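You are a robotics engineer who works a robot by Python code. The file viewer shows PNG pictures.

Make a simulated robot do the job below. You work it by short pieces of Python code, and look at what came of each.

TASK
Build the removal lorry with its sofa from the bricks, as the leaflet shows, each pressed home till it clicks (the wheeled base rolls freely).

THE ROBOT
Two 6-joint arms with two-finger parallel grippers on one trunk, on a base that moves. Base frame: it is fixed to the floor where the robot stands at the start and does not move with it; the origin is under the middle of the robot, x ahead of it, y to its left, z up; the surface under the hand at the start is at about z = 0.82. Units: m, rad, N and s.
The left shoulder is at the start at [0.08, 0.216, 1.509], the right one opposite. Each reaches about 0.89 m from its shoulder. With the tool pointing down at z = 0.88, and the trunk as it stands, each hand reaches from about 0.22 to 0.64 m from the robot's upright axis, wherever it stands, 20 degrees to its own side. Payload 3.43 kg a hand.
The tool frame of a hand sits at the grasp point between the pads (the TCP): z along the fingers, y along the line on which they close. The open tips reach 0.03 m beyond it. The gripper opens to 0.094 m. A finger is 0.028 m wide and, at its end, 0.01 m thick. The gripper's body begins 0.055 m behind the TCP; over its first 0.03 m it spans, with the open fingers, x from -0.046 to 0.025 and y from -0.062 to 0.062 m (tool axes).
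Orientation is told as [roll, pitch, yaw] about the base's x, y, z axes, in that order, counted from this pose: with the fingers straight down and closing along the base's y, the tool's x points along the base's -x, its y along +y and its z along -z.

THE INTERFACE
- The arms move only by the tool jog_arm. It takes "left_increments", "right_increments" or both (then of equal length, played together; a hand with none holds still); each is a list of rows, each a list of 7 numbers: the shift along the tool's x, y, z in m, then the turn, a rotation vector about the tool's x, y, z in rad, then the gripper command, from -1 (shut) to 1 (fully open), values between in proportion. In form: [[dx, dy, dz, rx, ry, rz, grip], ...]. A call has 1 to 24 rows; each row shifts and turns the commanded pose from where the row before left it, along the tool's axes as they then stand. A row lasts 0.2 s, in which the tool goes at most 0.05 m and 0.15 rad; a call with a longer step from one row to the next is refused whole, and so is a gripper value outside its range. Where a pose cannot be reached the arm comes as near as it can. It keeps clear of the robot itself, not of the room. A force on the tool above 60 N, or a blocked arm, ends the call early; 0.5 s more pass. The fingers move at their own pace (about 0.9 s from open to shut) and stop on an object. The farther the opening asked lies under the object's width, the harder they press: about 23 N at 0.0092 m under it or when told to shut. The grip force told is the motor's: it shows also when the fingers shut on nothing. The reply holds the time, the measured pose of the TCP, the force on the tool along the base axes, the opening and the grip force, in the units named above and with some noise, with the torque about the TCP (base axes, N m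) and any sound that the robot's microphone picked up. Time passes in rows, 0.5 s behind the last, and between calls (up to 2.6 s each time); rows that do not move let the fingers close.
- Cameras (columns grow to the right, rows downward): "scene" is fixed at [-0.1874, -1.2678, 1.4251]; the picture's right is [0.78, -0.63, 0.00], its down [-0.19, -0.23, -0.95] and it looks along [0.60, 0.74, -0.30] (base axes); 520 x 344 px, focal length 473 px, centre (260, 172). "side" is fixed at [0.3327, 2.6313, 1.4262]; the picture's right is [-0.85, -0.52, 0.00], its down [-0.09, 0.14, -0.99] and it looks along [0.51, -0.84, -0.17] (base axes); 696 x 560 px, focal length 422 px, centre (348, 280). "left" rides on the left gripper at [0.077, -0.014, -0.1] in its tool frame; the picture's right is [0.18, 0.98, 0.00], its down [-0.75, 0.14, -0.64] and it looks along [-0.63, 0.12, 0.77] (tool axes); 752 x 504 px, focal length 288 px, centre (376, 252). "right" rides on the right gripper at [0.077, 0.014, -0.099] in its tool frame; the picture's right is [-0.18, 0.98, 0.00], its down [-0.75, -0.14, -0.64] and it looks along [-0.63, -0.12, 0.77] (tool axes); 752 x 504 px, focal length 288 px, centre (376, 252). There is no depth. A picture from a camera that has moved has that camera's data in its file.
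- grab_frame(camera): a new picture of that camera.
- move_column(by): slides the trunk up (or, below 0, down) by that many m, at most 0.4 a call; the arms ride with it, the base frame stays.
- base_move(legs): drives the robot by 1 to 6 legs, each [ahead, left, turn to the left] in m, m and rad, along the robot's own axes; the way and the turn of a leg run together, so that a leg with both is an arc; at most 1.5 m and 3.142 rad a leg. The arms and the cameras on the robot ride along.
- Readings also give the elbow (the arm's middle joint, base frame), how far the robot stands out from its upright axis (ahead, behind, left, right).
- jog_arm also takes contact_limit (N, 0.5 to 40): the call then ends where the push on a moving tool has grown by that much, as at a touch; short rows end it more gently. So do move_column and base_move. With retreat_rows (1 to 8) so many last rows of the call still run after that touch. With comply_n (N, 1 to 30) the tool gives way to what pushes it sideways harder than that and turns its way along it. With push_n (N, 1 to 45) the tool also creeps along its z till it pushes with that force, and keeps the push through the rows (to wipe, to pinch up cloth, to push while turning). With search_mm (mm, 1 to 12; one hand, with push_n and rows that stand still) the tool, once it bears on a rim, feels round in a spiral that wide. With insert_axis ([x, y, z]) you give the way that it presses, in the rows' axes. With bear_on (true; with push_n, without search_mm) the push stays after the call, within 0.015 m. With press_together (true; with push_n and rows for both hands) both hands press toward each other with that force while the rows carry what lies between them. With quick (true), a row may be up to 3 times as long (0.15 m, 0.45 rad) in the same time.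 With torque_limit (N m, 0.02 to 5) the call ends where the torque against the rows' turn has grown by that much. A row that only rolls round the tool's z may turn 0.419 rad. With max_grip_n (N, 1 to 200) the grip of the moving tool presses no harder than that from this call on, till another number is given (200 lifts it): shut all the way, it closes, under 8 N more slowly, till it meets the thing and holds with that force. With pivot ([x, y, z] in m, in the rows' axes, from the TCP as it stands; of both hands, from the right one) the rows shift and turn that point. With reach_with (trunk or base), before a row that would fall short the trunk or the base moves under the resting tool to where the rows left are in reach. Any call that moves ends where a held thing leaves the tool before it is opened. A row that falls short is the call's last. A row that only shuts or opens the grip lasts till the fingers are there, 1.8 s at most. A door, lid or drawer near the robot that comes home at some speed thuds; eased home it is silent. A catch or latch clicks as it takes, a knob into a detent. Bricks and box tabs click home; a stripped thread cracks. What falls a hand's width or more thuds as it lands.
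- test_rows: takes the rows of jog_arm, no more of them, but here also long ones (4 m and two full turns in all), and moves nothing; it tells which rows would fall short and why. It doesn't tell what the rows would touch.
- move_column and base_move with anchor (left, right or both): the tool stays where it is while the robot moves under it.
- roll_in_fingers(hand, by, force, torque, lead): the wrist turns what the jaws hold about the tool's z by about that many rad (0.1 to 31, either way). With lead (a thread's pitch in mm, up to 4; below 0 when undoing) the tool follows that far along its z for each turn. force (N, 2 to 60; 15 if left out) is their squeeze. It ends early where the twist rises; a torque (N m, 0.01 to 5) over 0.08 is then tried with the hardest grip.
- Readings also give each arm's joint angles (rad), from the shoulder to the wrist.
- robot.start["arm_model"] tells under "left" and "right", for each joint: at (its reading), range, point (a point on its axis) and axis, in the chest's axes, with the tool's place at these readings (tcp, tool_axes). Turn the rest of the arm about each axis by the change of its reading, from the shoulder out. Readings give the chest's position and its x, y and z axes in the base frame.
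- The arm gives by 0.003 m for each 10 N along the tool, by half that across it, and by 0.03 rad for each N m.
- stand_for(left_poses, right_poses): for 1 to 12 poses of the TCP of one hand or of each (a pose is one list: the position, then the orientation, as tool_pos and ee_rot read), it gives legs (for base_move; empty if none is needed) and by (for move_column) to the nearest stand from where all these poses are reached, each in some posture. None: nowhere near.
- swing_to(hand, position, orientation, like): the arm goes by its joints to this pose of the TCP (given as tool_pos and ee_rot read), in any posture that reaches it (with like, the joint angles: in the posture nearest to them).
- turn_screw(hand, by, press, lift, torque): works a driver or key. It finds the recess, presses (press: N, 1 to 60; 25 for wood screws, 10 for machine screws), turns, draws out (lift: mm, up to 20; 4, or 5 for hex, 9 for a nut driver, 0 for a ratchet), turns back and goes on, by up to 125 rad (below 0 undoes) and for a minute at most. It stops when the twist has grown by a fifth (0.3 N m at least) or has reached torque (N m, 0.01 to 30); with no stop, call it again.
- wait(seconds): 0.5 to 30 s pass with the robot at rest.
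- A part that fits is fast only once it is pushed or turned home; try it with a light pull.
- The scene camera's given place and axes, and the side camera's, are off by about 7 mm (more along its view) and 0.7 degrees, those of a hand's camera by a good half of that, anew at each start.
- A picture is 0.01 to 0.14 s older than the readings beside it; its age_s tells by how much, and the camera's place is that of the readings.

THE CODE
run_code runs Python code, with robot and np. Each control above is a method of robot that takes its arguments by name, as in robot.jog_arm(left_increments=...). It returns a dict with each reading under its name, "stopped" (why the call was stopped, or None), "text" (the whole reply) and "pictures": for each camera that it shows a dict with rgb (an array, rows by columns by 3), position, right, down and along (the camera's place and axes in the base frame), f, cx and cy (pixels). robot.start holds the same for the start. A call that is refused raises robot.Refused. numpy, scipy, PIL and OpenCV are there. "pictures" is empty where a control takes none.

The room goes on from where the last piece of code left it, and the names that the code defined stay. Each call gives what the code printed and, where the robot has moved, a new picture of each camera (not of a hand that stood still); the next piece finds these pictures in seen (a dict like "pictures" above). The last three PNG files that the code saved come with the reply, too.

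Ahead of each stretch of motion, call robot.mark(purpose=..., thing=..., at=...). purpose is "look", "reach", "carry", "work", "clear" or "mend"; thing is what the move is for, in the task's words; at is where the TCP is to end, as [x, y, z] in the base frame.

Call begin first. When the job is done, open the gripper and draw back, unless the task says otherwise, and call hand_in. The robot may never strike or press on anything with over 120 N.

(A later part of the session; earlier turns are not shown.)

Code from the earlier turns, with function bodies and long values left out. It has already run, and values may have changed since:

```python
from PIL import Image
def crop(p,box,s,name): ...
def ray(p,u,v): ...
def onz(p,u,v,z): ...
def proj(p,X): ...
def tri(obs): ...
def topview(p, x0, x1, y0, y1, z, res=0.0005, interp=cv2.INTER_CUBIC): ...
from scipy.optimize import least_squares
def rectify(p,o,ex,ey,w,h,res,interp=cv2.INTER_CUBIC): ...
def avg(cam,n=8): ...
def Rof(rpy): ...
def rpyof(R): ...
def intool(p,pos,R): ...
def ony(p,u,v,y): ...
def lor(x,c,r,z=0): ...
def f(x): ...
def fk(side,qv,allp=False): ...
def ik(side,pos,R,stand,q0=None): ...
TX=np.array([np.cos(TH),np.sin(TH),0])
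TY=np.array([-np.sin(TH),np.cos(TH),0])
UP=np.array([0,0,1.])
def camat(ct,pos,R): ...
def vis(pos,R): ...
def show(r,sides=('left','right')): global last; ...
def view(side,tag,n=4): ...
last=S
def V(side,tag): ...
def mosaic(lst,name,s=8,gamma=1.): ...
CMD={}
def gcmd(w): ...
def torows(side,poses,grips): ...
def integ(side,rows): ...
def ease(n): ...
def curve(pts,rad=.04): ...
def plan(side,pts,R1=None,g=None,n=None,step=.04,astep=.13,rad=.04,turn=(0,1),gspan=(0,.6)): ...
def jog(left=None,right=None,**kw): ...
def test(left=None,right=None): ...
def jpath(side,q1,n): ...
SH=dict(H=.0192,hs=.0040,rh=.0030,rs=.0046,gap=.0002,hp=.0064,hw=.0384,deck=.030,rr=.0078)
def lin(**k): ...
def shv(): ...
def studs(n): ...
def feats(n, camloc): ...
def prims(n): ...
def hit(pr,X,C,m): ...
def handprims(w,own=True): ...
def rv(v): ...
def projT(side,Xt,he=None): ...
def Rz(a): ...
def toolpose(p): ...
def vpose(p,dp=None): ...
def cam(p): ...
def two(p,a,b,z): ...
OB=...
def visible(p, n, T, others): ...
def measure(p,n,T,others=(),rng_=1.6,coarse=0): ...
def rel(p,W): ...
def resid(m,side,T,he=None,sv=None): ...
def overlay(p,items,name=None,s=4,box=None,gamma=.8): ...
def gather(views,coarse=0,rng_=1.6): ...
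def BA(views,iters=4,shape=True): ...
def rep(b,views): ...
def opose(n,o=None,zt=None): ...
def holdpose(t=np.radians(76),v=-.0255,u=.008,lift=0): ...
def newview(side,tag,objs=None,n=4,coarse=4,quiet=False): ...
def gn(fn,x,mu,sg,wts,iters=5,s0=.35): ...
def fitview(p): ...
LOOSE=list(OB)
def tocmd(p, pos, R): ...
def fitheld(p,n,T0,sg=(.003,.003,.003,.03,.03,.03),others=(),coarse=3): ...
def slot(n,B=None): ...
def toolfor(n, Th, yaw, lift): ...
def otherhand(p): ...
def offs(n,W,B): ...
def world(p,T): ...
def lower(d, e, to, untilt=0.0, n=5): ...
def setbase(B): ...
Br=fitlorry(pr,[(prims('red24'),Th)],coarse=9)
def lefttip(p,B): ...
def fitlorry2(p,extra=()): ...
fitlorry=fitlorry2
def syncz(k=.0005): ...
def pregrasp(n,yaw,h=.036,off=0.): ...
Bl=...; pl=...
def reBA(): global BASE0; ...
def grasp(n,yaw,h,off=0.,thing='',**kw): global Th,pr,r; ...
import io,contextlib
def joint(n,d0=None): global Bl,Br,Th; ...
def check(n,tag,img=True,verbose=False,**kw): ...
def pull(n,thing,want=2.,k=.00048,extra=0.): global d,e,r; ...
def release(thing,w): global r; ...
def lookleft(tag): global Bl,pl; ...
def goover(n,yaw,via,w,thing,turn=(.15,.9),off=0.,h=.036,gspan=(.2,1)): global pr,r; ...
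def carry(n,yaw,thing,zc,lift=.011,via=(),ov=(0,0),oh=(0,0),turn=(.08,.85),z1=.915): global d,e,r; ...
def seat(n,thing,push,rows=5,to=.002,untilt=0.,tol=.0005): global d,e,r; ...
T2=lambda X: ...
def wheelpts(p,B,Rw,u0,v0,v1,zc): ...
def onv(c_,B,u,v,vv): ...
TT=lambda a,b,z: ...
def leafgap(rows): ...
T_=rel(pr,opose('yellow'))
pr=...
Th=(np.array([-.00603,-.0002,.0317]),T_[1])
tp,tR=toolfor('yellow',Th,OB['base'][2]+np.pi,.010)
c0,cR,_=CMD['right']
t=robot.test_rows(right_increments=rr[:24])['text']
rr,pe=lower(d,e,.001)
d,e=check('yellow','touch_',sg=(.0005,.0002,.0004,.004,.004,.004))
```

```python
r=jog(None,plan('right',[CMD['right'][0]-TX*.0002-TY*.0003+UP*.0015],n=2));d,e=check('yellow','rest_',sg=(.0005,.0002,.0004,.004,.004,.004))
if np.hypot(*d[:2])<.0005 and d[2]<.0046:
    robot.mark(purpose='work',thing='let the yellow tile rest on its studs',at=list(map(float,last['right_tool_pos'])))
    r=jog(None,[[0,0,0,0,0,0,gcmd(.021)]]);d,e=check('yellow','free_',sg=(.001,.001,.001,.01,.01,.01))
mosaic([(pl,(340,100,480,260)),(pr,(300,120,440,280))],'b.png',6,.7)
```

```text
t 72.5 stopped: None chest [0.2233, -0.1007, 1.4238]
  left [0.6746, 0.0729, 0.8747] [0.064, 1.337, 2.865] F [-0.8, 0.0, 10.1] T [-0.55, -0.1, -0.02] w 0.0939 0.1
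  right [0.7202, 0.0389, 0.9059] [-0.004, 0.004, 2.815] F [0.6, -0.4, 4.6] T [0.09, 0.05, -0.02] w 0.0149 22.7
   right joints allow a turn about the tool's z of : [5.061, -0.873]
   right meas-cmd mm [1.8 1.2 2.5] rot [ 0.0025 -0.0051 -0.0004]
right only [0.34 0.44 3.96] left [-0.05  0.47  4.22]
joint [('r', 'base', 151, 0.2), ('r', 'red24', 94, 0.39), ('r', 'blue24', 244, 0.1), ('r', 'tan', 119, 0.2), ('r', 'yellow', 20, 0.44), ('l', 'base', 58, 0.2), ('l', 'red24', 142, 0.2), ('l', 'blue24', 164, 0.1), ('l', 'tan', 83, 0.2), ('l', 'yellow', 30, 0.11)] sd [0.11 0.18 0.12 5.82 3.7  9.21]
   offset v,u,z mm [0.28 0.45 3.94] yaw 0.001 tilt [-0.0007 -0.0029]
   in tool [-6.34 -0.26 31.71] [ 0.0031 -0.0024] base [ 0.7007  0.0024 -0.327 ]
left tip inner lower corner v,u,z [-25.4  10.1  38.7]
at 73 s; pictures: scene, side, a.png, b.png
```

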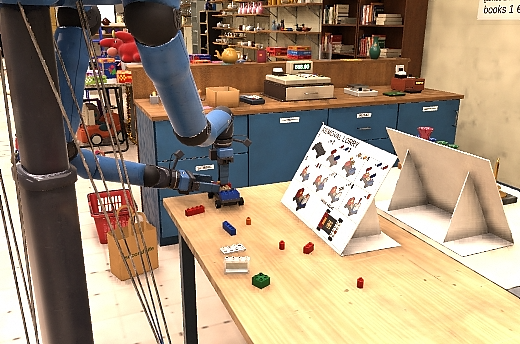

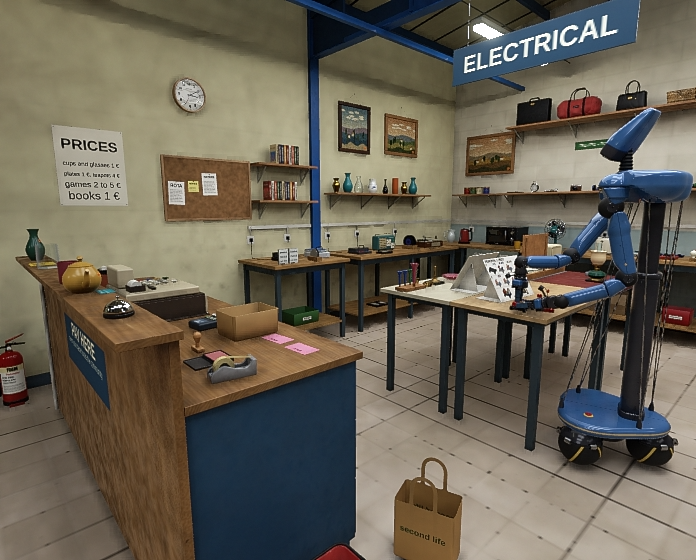

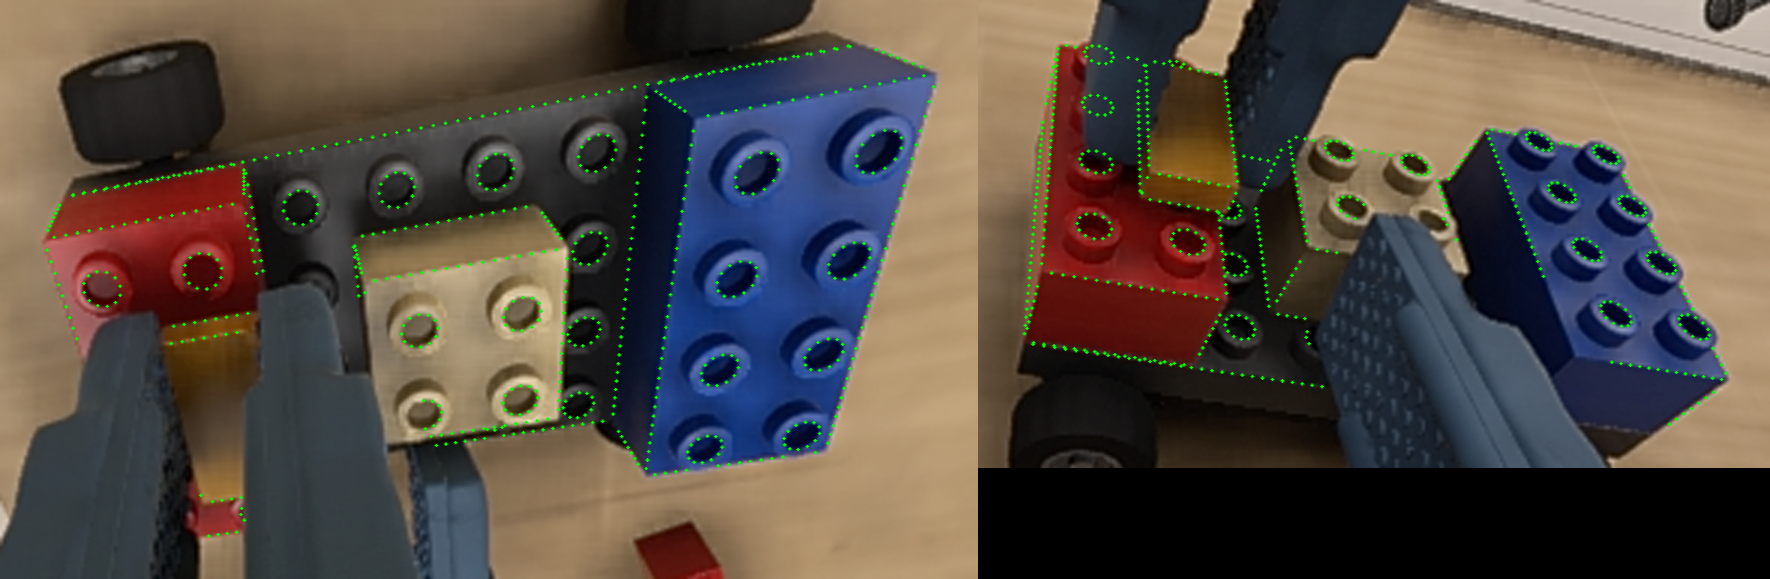

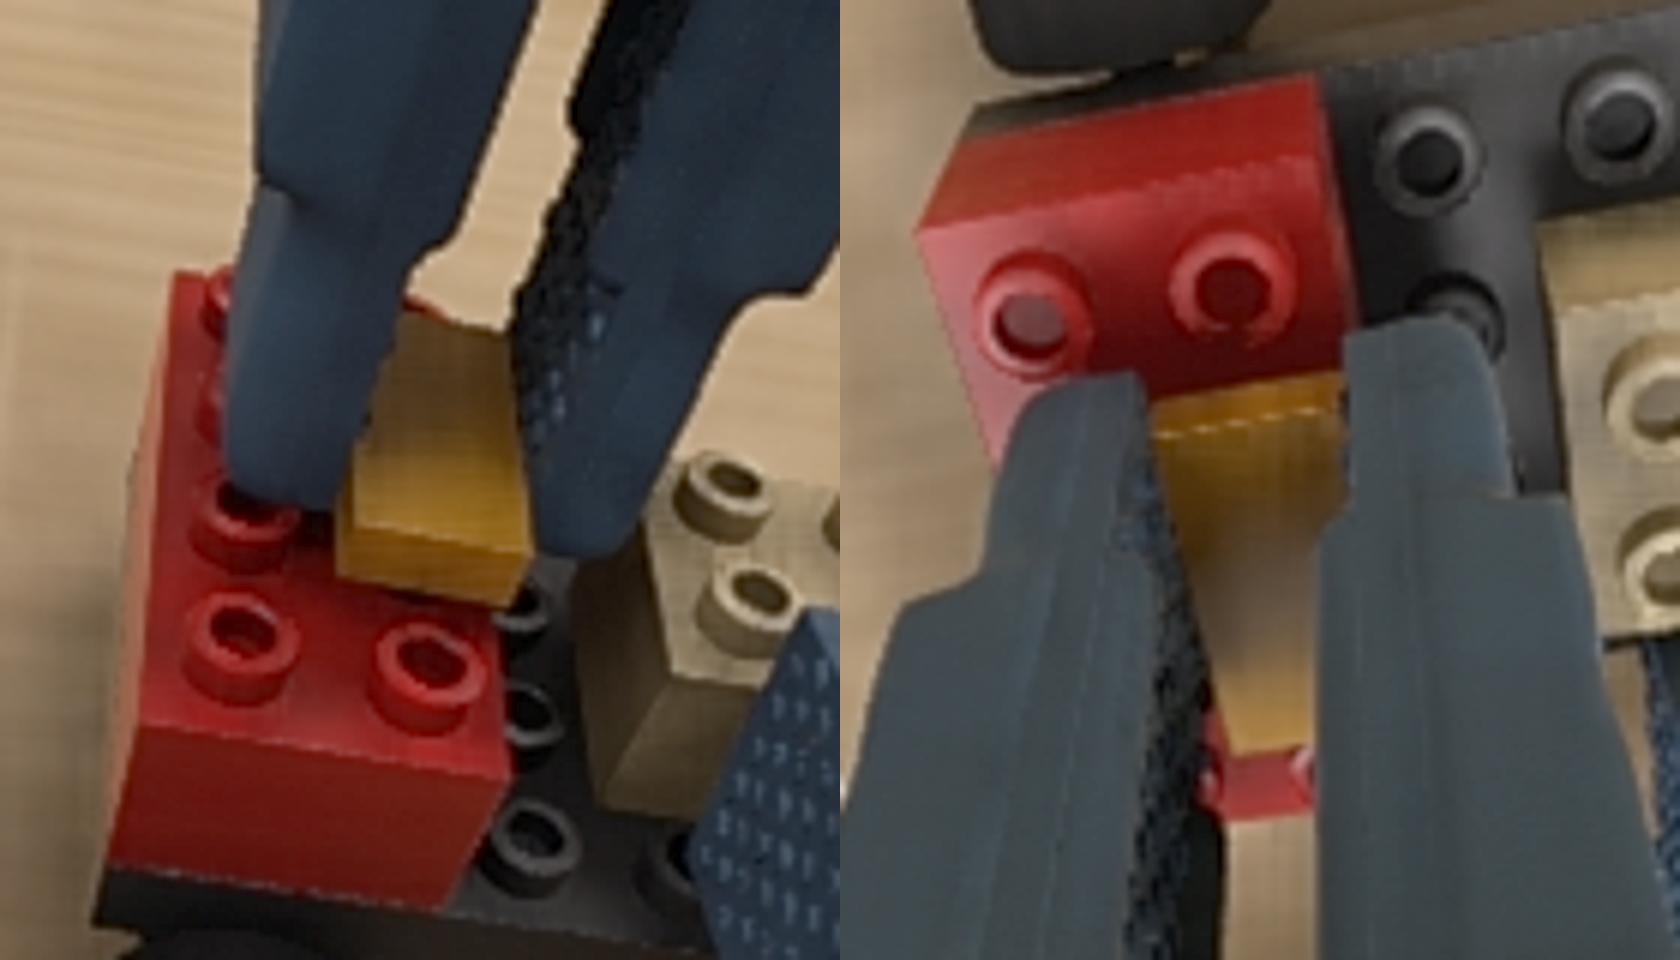

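```python
robot.mark(purpose='work',thing='let the yellow tile rest on its studs',at=list(map(float,last['right_tool_pos'])))
r=jog(None,[[0,0,0,0,0,0,gcmd(.021)]]);d,e=check('yellow','free_',sg=(.001,.001,.001,.01,.01,.01))
mosaic([(pl,(340,100,480,260)),(pr,(300,120,440,280))],'b.png',6,.7)
```

```text
t 73.9 stopped: None chest [0.2233, -0.0995, 1.423]
  left [0.675, 0.073, 0.8746] [0.064, 1.34, 2.867] F [0.8, -0.4, 10.7] T [-0.55, -0.12, 0.01] w 0.0939 0.1
  right [0.7207, 0.0388, 0.9061] [-0.004, 0.006, 2.815] F [-0.4, 1.1, 0.5] T [-0.02, -0.03, 0.04] w 0.0211 0.1
   left_mean force : [0.09, 0.01, 9.47]
   right_mean force : [0.01, 0.18, 0.34]
   right joints allow a turn about the tool's z of : [5.061, -0.873]
   right meas-cmd mm [2.3 1.1 2.7] rot [ 0.0019 -0.007  -0.0004]
right only [ 0.27 -0.84  4.22] left [ 1.34 -0.3   5.4 ]
joint [('r', 'base', 150, 0.2), ('r', 'red24', 101, 0.3), ('r', 'blue24', 247, 0.1), ('r', 'tan', 102, 0.2), ('r', 'yellow', 13, 0.51), ('l', 'base', 59, 0.2), ('l', 'red24', 137, 0.19), ('l', 'blue24', 164, 0.1), ('l', 'tan', 73, 0.2), ('l', 'yellow', 21, 0.25)] sd [0.19 0.13 0.2  5.98 3.96 8.23]
   offset v,u,z mm [ 1.12 -0.27  5.68] yaw -0.0051 tilt [-0.0028 -0.0027]
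   in tool [-6.01  0.11 30.2 ] [ 0.0024 -0.0022] base [ 0.701   0.0028 -0.3266]
left tip inner lower corner v,u,z [-25.1   9.8  38.6]
at 74 s; pictures: scene, right, side, a.png, b.png
```

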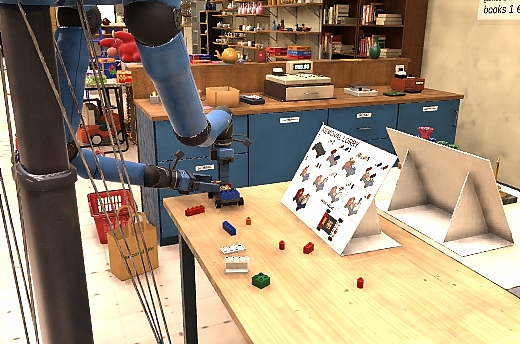

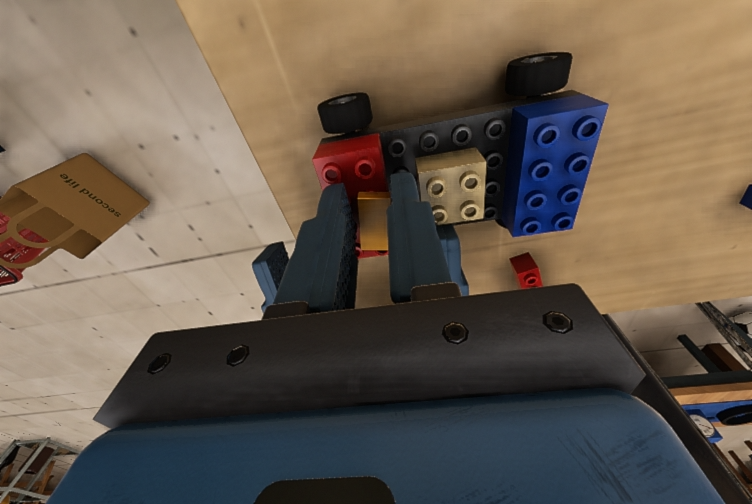

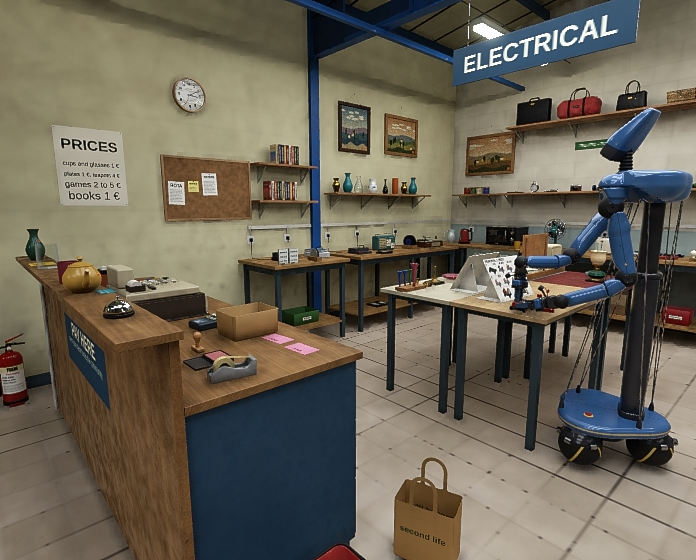

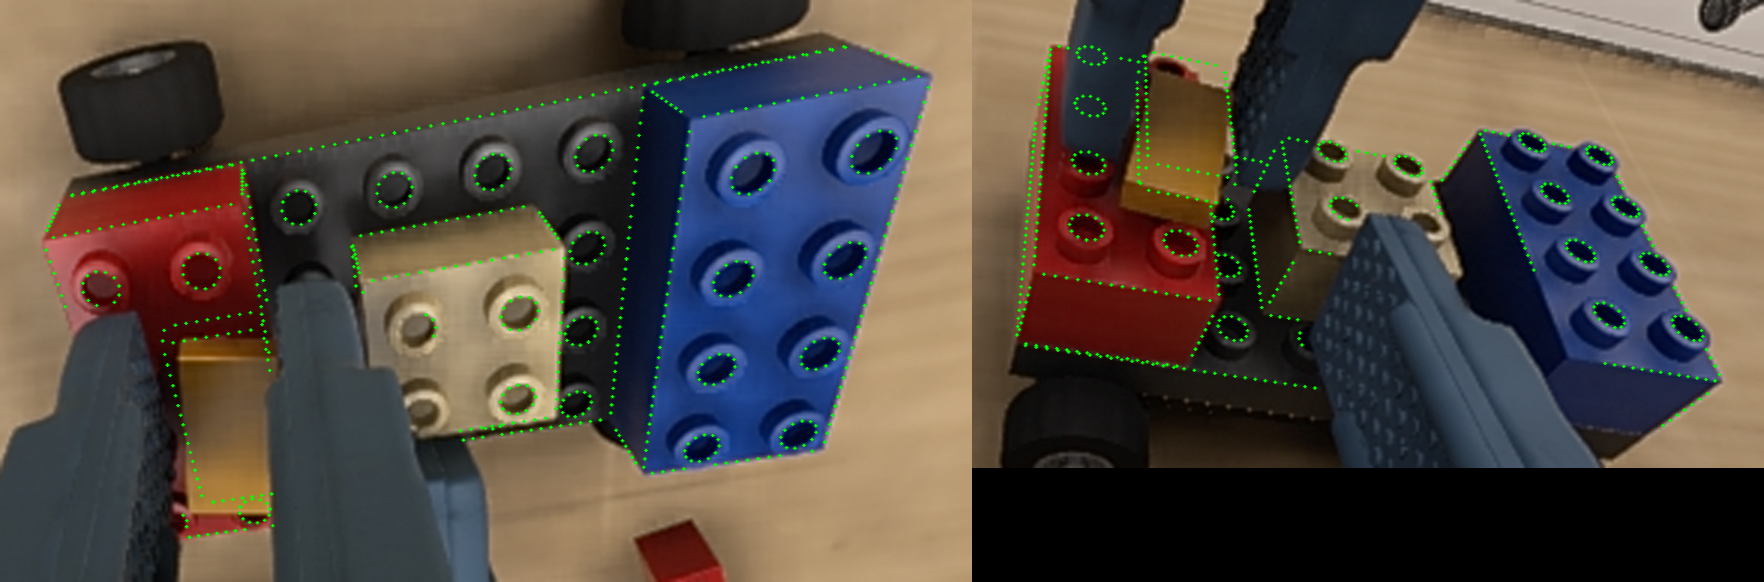

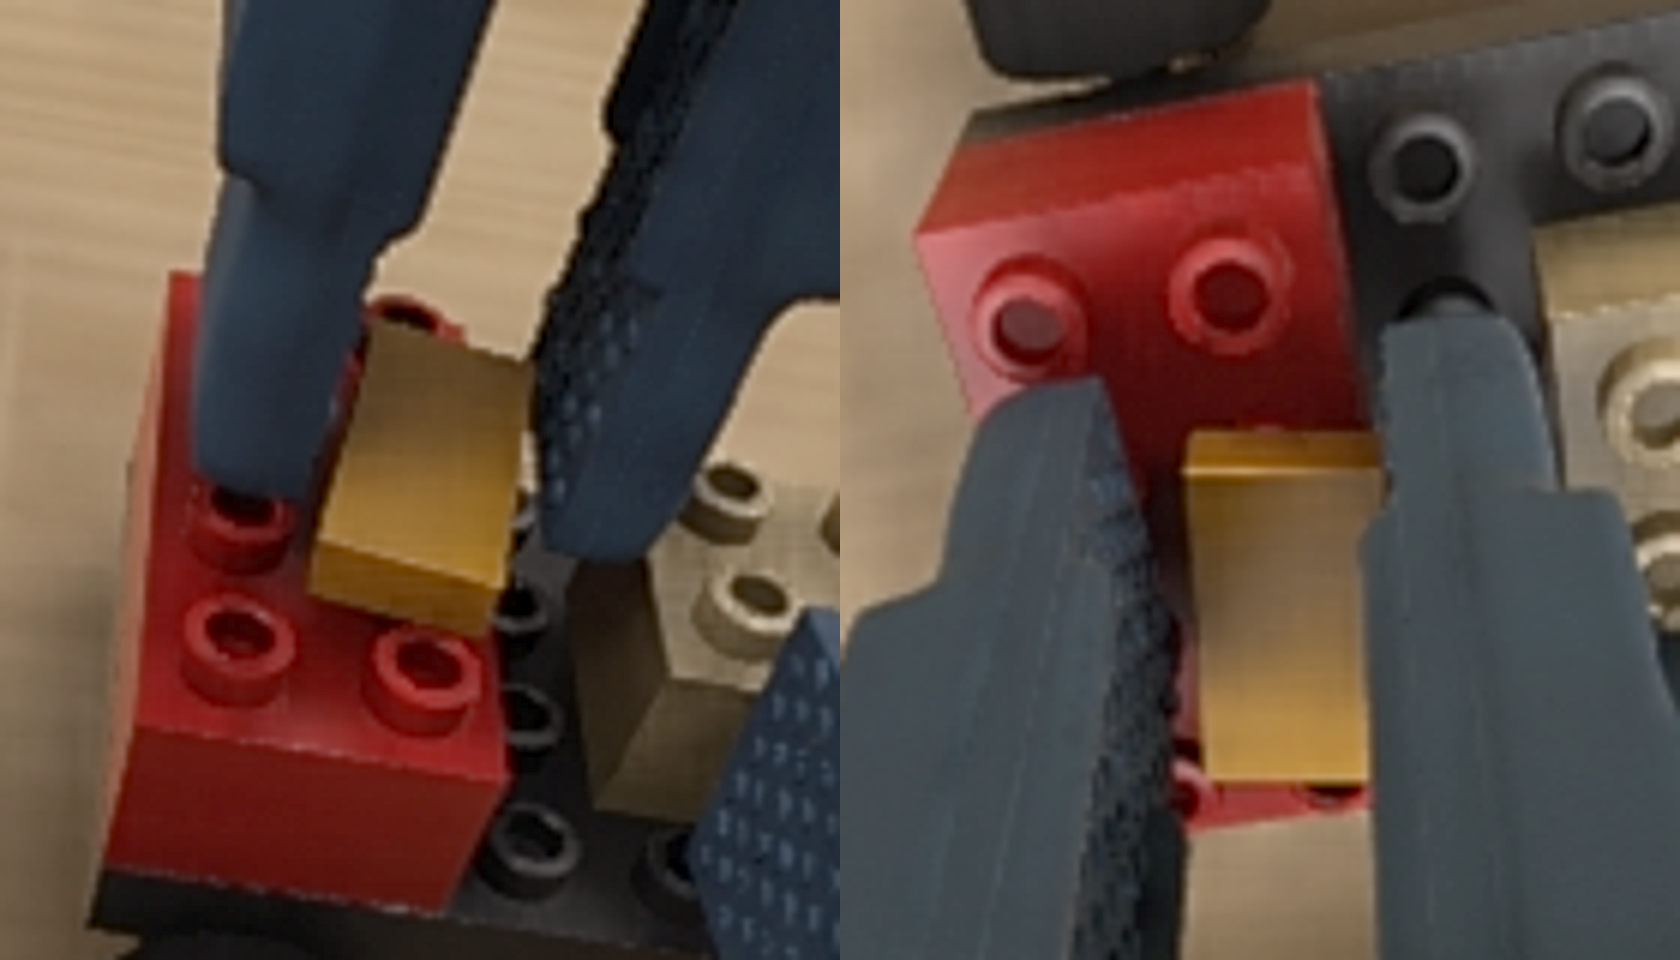

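```python
pl2=avg('left',2);pr2=avg('right',2)
mosaic([(pl2,(340,100,480,260)),(pr2,(300,120,440,280))],'b.png',6,.7)
print(np.abs(pl2['rgb'][150:210,385:435].astype(float)-pl['rgb'][150:210,385:435]).mean())
def tilefit(obsL,obsR):
    def fn(y):
        o=[]
        for p,B,obs in((pl,Bl,obsL),(pr,Br,obsR)):
            s=slot('yellow',B)
            for (a,b,c),uv in obs:
                X=s[0]+s[1]@(y[:3]+rv(y[3:])@[a*.01574,b*.00774,c*SH['hp']]);o.append(proj(cam(p),X)[0]-uv)
        return np.concatenate(o)
    r_=least_squares(fn,[0,0,.004,0,0,0]);print(r_.x[:3]*1e3,r_.x[3:],r_.fun.round(1));return r_.x
Lc=lambda u,v:(340+u/6,100+v/6);Rc_=lambda u,v:(300+(u-840)/6,120+v/6)
y=tilefit([((-1,1,1),Lc(316,539)),((-1,-1,1),Lc(503,587)),((1,-1,1),Lc(531,365)),((1,1,1),Lc(376,321)),((-1,1,0),Lc(308,593)),((-1,-1,0),Lc(487,639))],[((1,1,1),Rc_(1183,470)),((1,1,0),Rc_(1190,432)),((-1,1,1),Rc_(1206,783))])
```

```text
2.4922222222222223
[-3.4465  0.4369  4.3294] [-0.0407 -0.0042 -0.1624] [ 0.7  0.1  0.  -0.   0.3 -0.2 -0.8  0.2 -0.4 -0.2 -0.6 -0.3  0.3  0.   0.3  0.4  0.3 -0.4]
at 74 s; pictures: b.png
```

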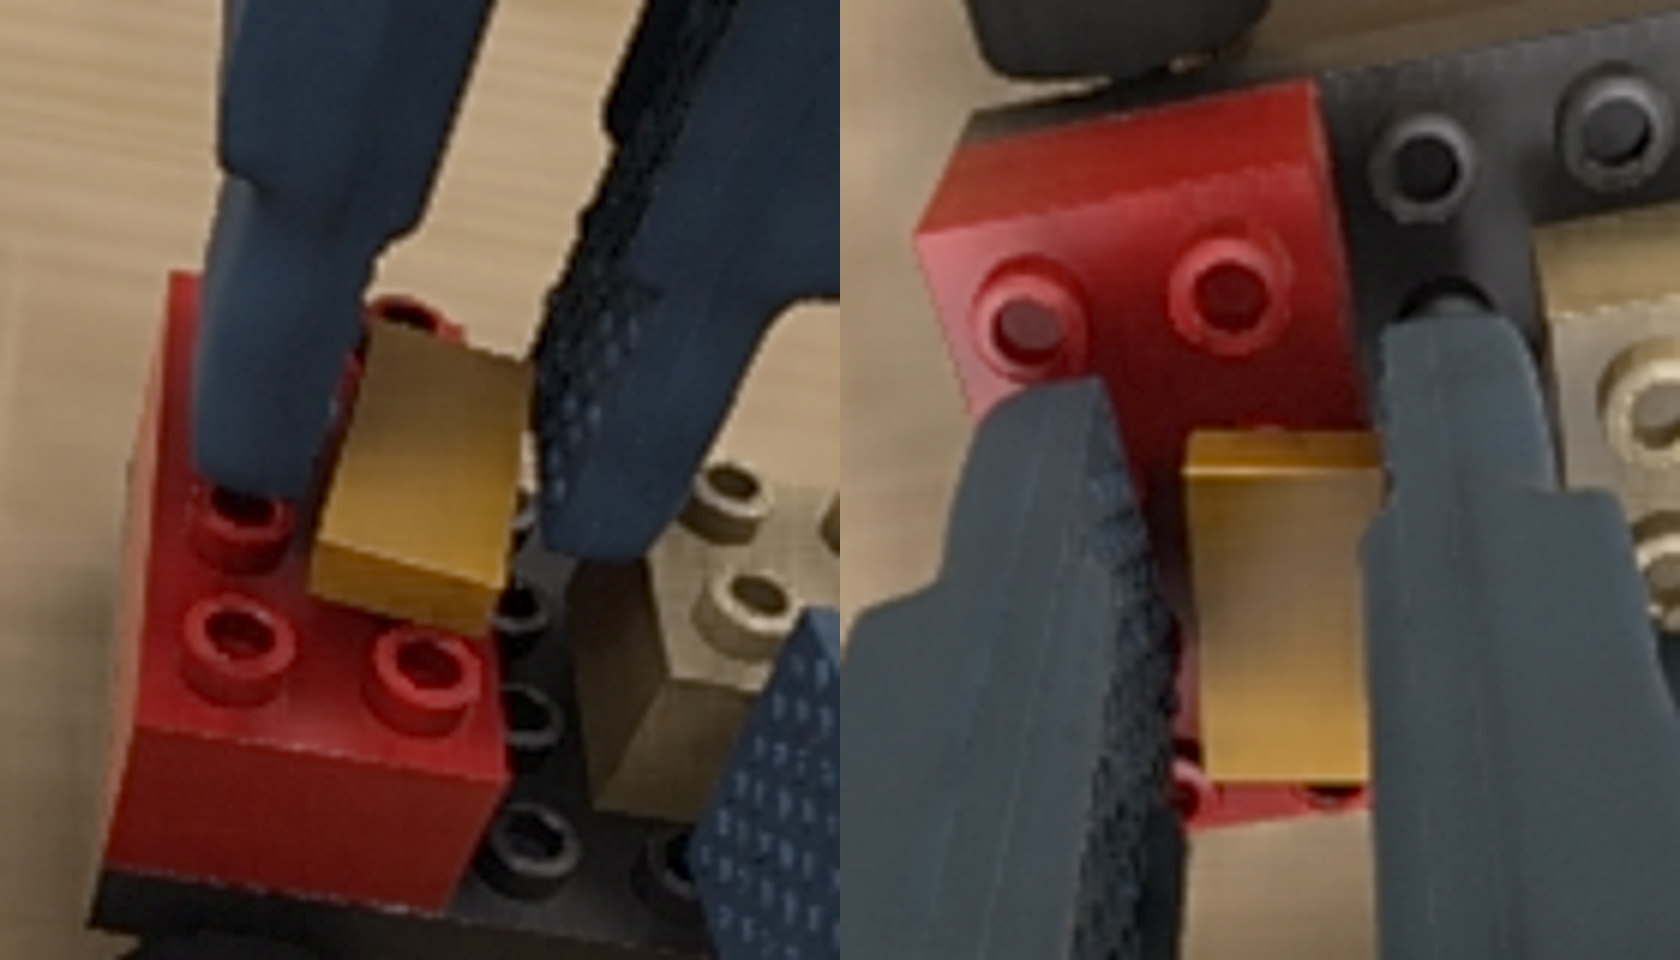

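```python
s_=slot('yellow',Br);Wt=(s_[0]+s_[1]@y[:3],s_[1]@rv(y[3:]));Tt=rel(pr,Wt);print(Tt[0]*1e3)
c,cR,_=CMD['right'];tgt=c+cR@(Tt[0]-[-.001,-.0002,.0332])
robot.mark(purpose='mend',thing='yellow tile, slid askew on its studs',at=list(map(float,tgt)))
g=gcmd(.027);rr=[[0,0,0,0,0,0,g]]+plan('right',[tgt],g=g,n=3)
r=jog(None,rr)
def relocate(n,y,tag):
    global pr,pl,Br,Bl,Th,d,e
    pr=view('right',tag);vpose(pr);pr['objs']=[];pl=view('left',tag);vpose(pl);pl['objs']=[]
    with contextlib.redirect_stdout(io.StringIO()): Br=fitlorry(pr);Bl=fitlorry(pl)
    s_=slot(n,Br);Th=rel(pr,(s_[0]+s_[1]@y[:3],s_[1]@rv(y[3:])))
    d,e,Tl=joint(n);d,e,Tl=joint(n);print('   in tool',(Th[0]*1e3).round(2),Th[1][:2,2].round(4));lefttip(pl,Bl)
    Image.fromarray(np.hstack([overlay(pl,[(n,Tl)],None,6,(340,100,480,260),.7),overlay(pr,[(n,Th)],None,6,(300,120,440,280),.7)])).save('b.png')
relocate('yellow',y,'regrip_yellow')
```

```text
[-10.5805  -0.5826  31.5237]
t 75.3 stopped: None chest [0.2232, -0.0997, 1.423]
  left [0.675, 0.0729, 0.8746] [0.065, 1.339, 2.865] F [0.6, 0.3, 10.2] T [-0.54, -0.09, -0.01] w 0.0939 0.0
  right [0.7108, 0.0421, 0.9053] [-0.001, 0.005, 2.813] F [1.5, -0.9, 2.5] T [0.04, -0.05, -0.04] w 0.0269 0.1
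   right joints allow a turn about the tool's z of : [5.061, -0.873]
   right meas-cmd mm [1.4 1.  0.3] rot [-0.0007 -0.0051 -0.0025]
joint [('r', 'base', 142, 0.2), ('r', 'red24', 144, 0.2), ('r', 'blue24', 239, 0.1), ('r', 'tan', 104, 0.2), ('r', 'yellow', 61, 0.4), ('l', 'base', 68, 0.2), ('l', 'red24', 124, 0.19), ('l', 'blue24', 161, 0.11), ('l', 'tan', 36, 0.21), ('l', 'yellow', 29, 0.37)] sd [0.1  0.09 0.12 5.82 3.72 6.95]
   offset v,u,z mm [-3.47  0.59  4.17] yaw -0.1448 tilt [-0.0025  0.0409]
joint [('r', 'base', 142, 0.2), ('r', 'red24', 144, 0.21), ('r', 'blue24', 239, 0.1), ('r', 'tan', 104, 0.2), ('r', 'yellow', 68, 0.33), ('l', 'base', 68, 0.2), ('l', 'red24', 124, 0.2), ('l', 'blue24', 161, 0.11), ('l', 'tan', 36, 0.2), ('l', 'yellow', 34, 0.4)] sd [0.1  0.08 0.12 5.77 3.69 5.84]
   offset v,u,z mm [-3.44  0.57  4.18] yaw -0.1279 tilt [-0.0039  0.0396]
   in tool [-1.75 -4.46 31.5 ] [ 0.0008 -0.0399]
left tip inner lower corner v,u,z [-25.1   6.9  38.7]
at 75 s; pictures: scene, right, side, b.png
```

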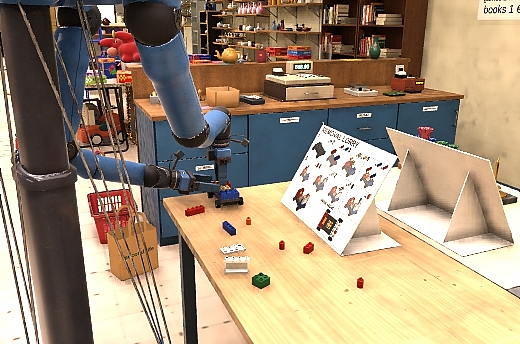

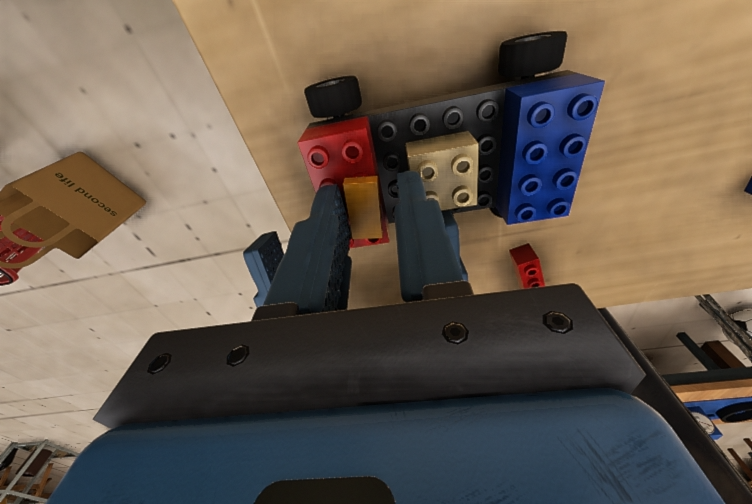

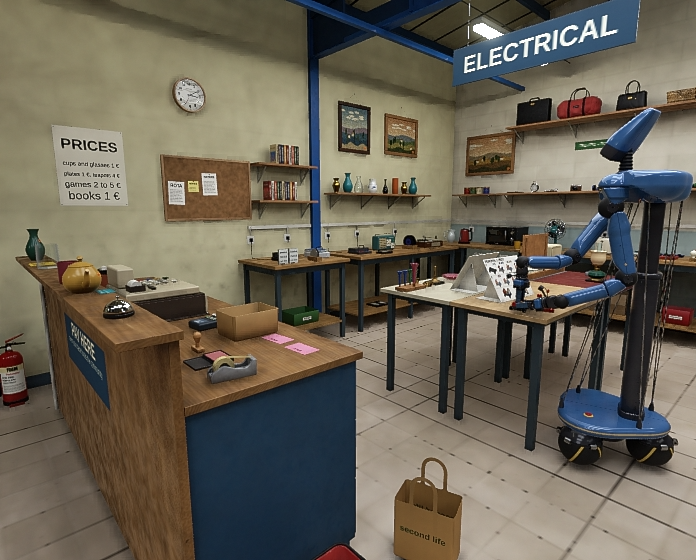

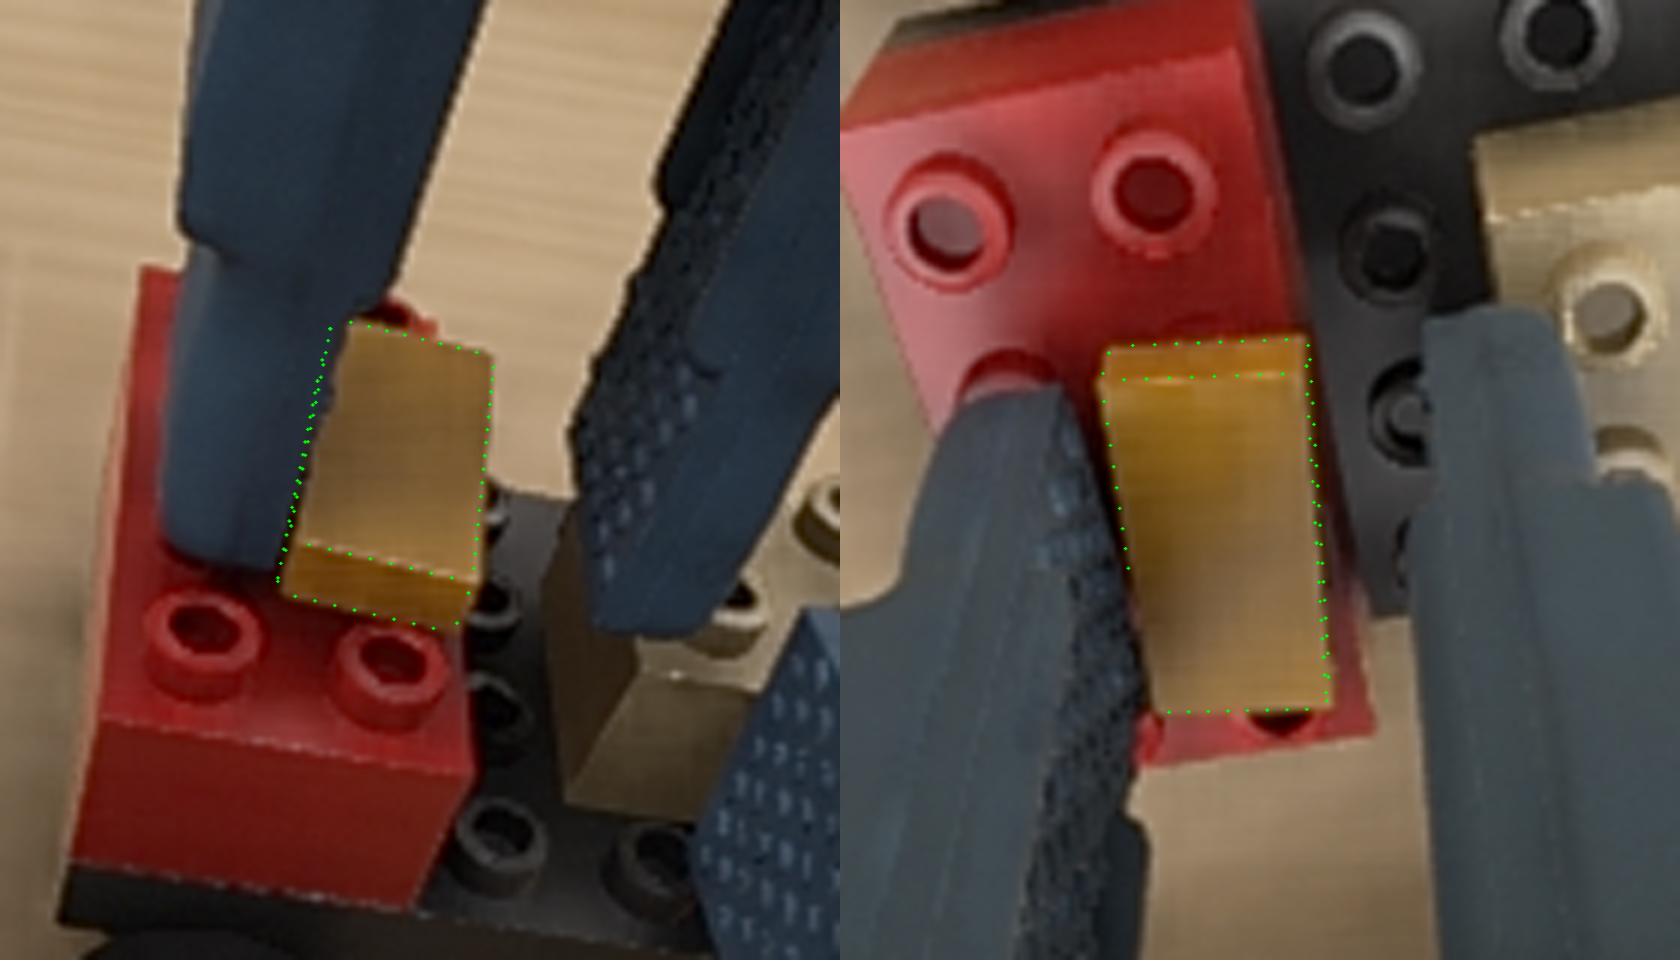

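```python
y=np.r_[d,-.04,0,e];c,cR,_=CMD['right'];tgt=c+cR@np.r_[0,Th[0][1]+.0002,0]+UP*.0036
r=jog(None,plan('right',[c+UP*.003,tgt],n=3,rad=.001))
relocate('yellow',y,'regrip2_yellow')
```

```text
t 76.3 stopped: None chest [0.2233, -0.0995, 1.423]
  left [0.675, 0.073, 0.8746] [0.065, 1.339, 2.865] F [-0.1, 1.0, 9.5] T [-0.49, -0.1, 0.03] w 0.0939 0.0
  right [0.7107, 0.0452, 0.9082] [0.001, 0.003, 2.814] F [-1.5, 0.2, -0.1] T [0.01, 0.04, 0.0] w 0.027 0.0
   right joints allow a turn about the tool's z of : [5.061, -0.873]
   right meas-cmd mm [-0.1  0.1 -0.4] rot [-0.0019 -0.0025 -0.0015]
joint [('r', 'base', 135, 0.2), ('r', 'red24', 155, 0.29), ('r', 'blue24', 247, 0.2), ('r', 'tan', 112, 0.2), ('r', 'yellow', 62, 0.45), ('l', 'base', 67, 0.2), ('l', 'red24', 109, 0.2), ('l', 'blue24', 161, 0.11), ('l', 'tan', 45, 0.3), ('l', 'yellow', 37, 0.18)] sd [0.1  0.08 0.12 5.77 3.7  7.05]
   offset v,u,z mm [-3.53  0.35  4.1 ] yaw -0.1065 tilt [0.0011 0.0395]
joint [('r', 'base', 135, 0.19), ('r', 'red24', 154, 0.29), ('r', 'blue24', 247, 0.11), ('r', 'tan', 112, 0.2), ('r', 'yellow', 77, 0.3), ('l', 'base', 66, 0.15), ('l', 'red24', 108, 0.21), ('l', 'blue24', 161, 0.11), ('l', 'tan', 45, 0.3), ('l', 'yellow', 51, 0.27)] sd [0.1  0.06 0.11 5.7  3.61 4.75]
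   offset v,u,z mm [-3.52  0.23  4.17] yaw -0.0808 tilt [-0.0006  0.037 ]
   in tool [ 0.09 -0.15 34.98] [ 0.003  -0.0361]
left tip inner lower corner v,u,z [-25.2   6.9  38.8]
at 76 s; pictures: scene, right, side, b.png
```

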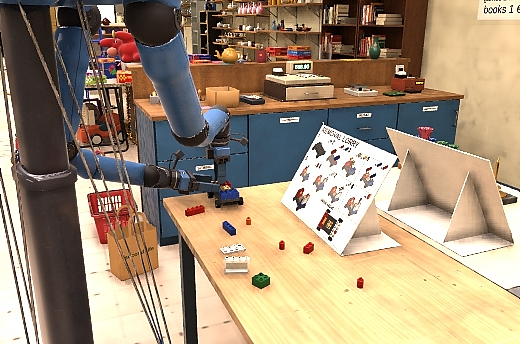

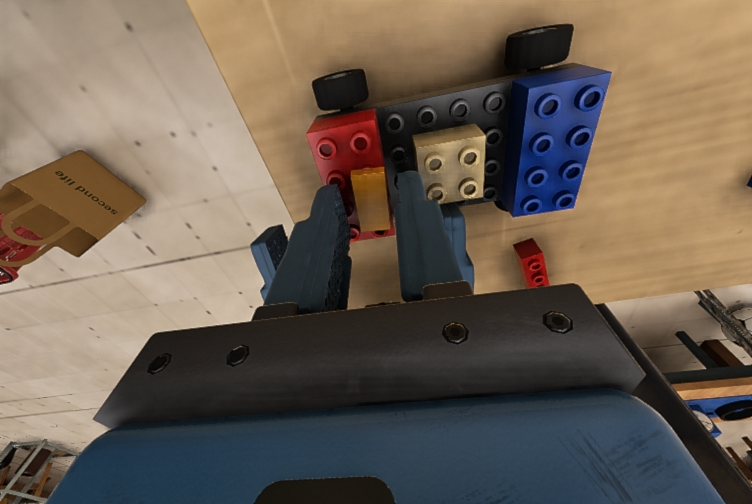

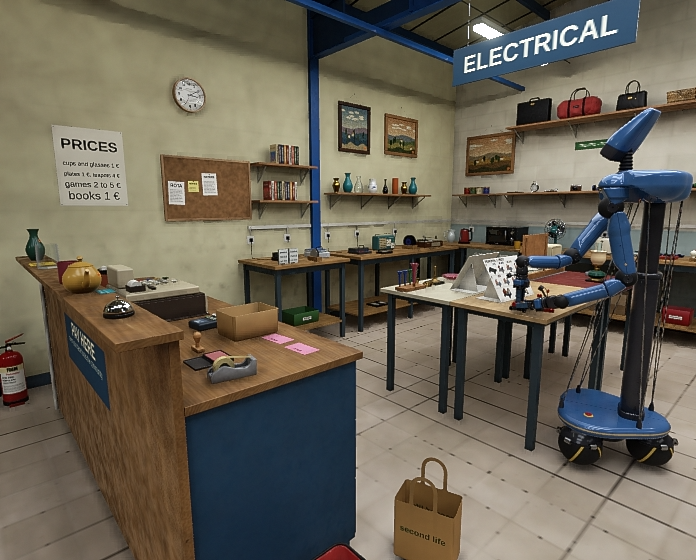

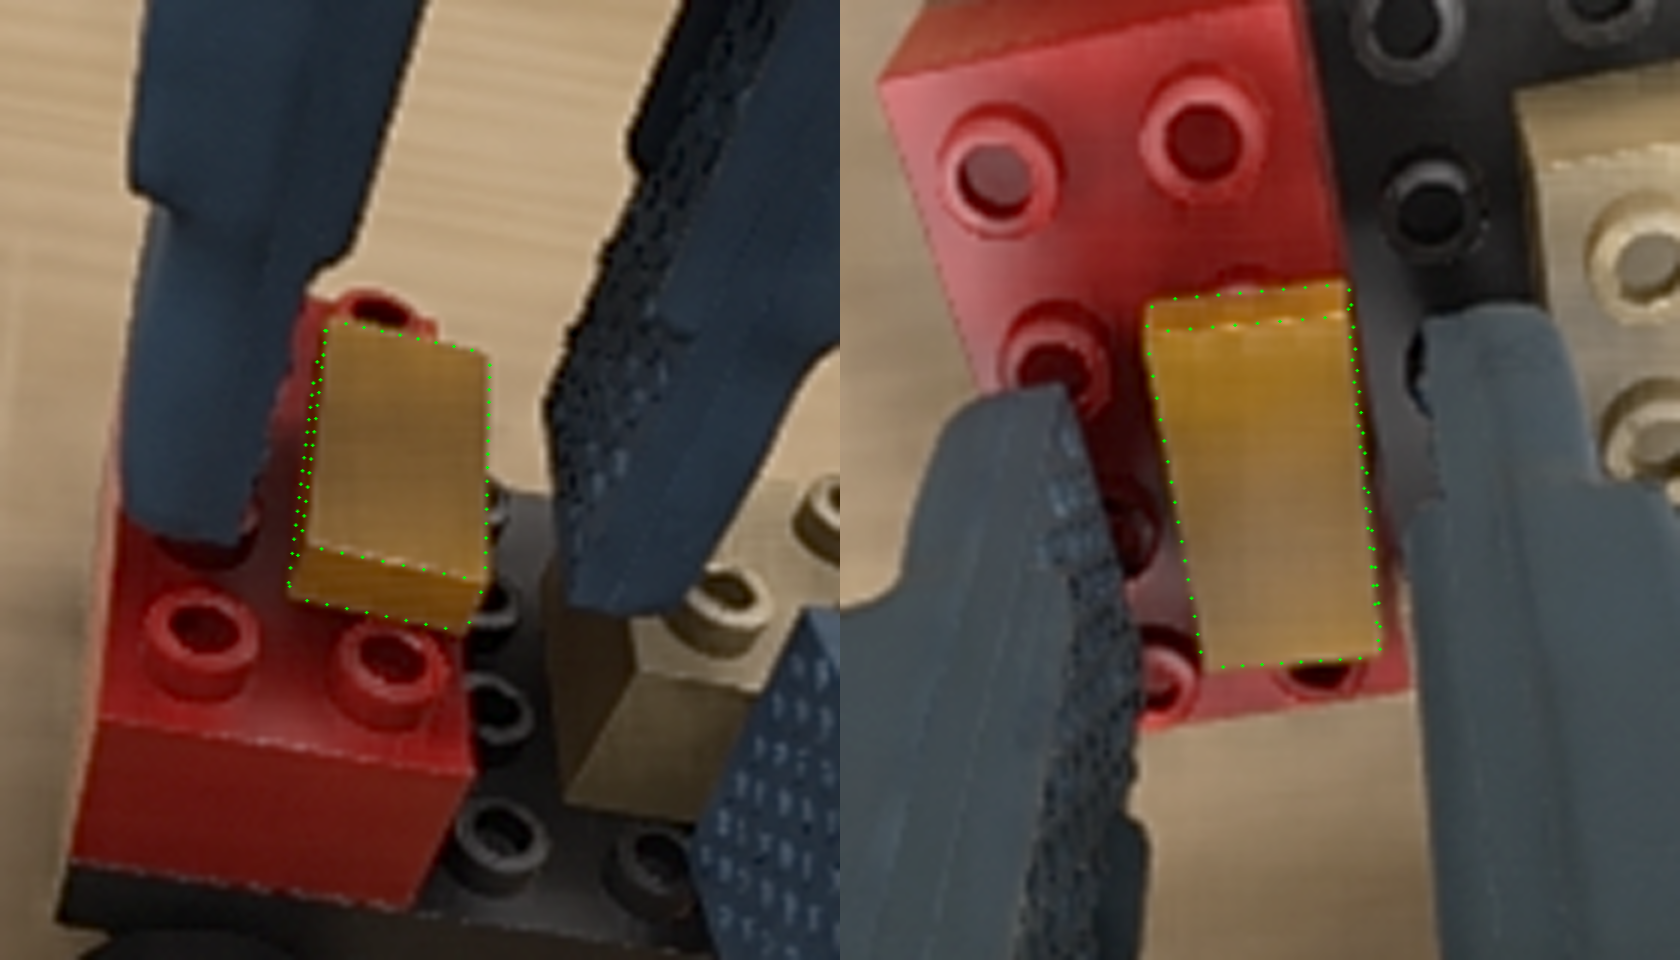

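```python
y=np.r_[d,-.03,0,e]
r=jog(None,plan('right',[CMD['right'][0]-UP*.002],n=2));relocate('yellow',y,'regrip3_yellow')
if .0328<Th[0][2]<.0343:
    r=jog(None,[[0,0,0,0,0,0,-1]],max_grip_n=14);relocate('yellow',np.r_[d,0,0,0],'regrip4_yellow')
```

```text
t 77.0 stopped: None chest [0.2233, -0.0995, 1.423]
  left [0.675, 0.073, 0.8746] [0.063, 1.337, 2.867] F [0.9, -0.6, 10.0] T [-0.5, -0.08, 0.0] w 0.0939 0.1
  right [0.7103, 0.0461, 0.9054] [0.001, 0.003, 2.814] F [0.6, 0.3, -0.4] T [-0.02, 0.0, 0.0] w 0.027 0.1
   right joints allow a turn about the tool's z of : [5.061, -0.873]
   right meas-cmd mm [-0.5  1.  -1.2] rot [-0.0019 -0.0025 -0.0015]
joint [('r', 'base', 135, 0.2), ('r', 'red24', 152, 0.29), ('r', 'blue24', 247, 0.1), ('r', 'tan', 113, 0.2), ('r', 'yellow', 75, 0.28), ('l', 'base', 67, 0.11), ('l', 'red24', 112, 0.21), ('l', 'blue24', 163, 0.11), ('l', 'tan', 34, 0.3), ('l', 'yellow', 50, 0.2)] sd [0.09 0.06 0.11 5.66 3.63 4.43]
   offset v,u,z mm [-3.5   0.25  4.13] yaw -0.0697 tilt [0.0003 0.0274]
joint [('r', 'base', 135, 0.2), ('r', 'red24', 152, 0.3), ('r', 'blue24', 247, 0.1), ('r', 'tan', 113, 0.2), ('r', 'yellow', 76, 0.29), ('l', 'base', 67, 0.11), ('l', 'red24', 113, 0.2), ('l', 'blue24', 163, 0.11), ('l', 'tan', 34, 0.3), ('l', 'yellow', 50, 0.2)] sd [0.1  0.06 0.11 5.66 3.62 4.36]
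   offset v,u,z mm [-3.48  0.25  4.12] yaw -0.066 tilt [-0.0004  0.0249]
   in tool [ 0.34  0.38 33.12] [ 0.0031 -0.0231]
left tip inner lower corner v,u,z [-25.2   6.8  38.8]
t 78.1 stopped: None chest [0.2233, -0.0996, 1.423]
  left [0.675, 0.073, 0.8746] [0.064, 1.338, 2.865] F [-0.9, 0.6, 10.1] T [-0.51, -0.06, 0.01] w 0.0939 0.0
  right [0.7105, 0.0464, 0.9056] [-0.001, 0.005, 2.814] F [0.7, -0.5, 0.7] T [-0.03, 0.02, 0.0] w 0.0151 13.1
   left_mean force : [0.01, -0.09, 9.78]
   right_mean force : [0.06, 0.04, 0.25]
   right joints allow a turn about the tool's z of : [5.061, -0.873]
   right meas-cmd mm [-0.3  1.3 -1. ] rot [-0.0007 -0.0051 -0.0015]
joint [('r', 'base', 135, 0.2), ('r', 'red24', 112, 0.21), ('r', 'blue24', 248, 0.1), ('r', 'tan', 129, 0.2), ('r', 'yellow', 22, 0.15), ('l', 'base', 60, 0.2), ('l', 'red24', 141, 0.2), ('l', 'blue24', 163, 0.11), ('l', 'tan', 53, 0.29), ('l', 'yellow', 12, 0.2)] sd [0.1  0.25 0.14 5.9  3.92 9.06]
   offset v,u,z mm [-4.33  0.28  4.21] yaw 0.0003 tilt [-0.0001 -0.0001]
joint [('r', 'base', 135, 0.2), ('r', 'red24', 112, 0.2), ('r', 'blue24', 248, 0.1), ('r', 'tan', 129, 0.2), ('r', 'yellow', 22, 0.25), ('l', 'base', 60, 0.2), ('l', 'red24', 141, 0.2), ('l', 'blue24', 163, 0.11), ('l', 'tan', 53, 0.29), ('l', 'yellow', 12, 0.21)] sd [0.11 0.25 0.14 5.9  3.93 9.1 ]
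   offset v,u,z mm [-4.36  0.26  4.23] yaw 0.0009 tilt [-0.0002 -0.0002]
   in tool [-0.88 -0.3  33.28] [ 0.0059 -0.0009]
left tip inner lower corner v,u,z [-25.1   6.1  38.7]
at 78 s; pictures: scene, right, side, b.png
```

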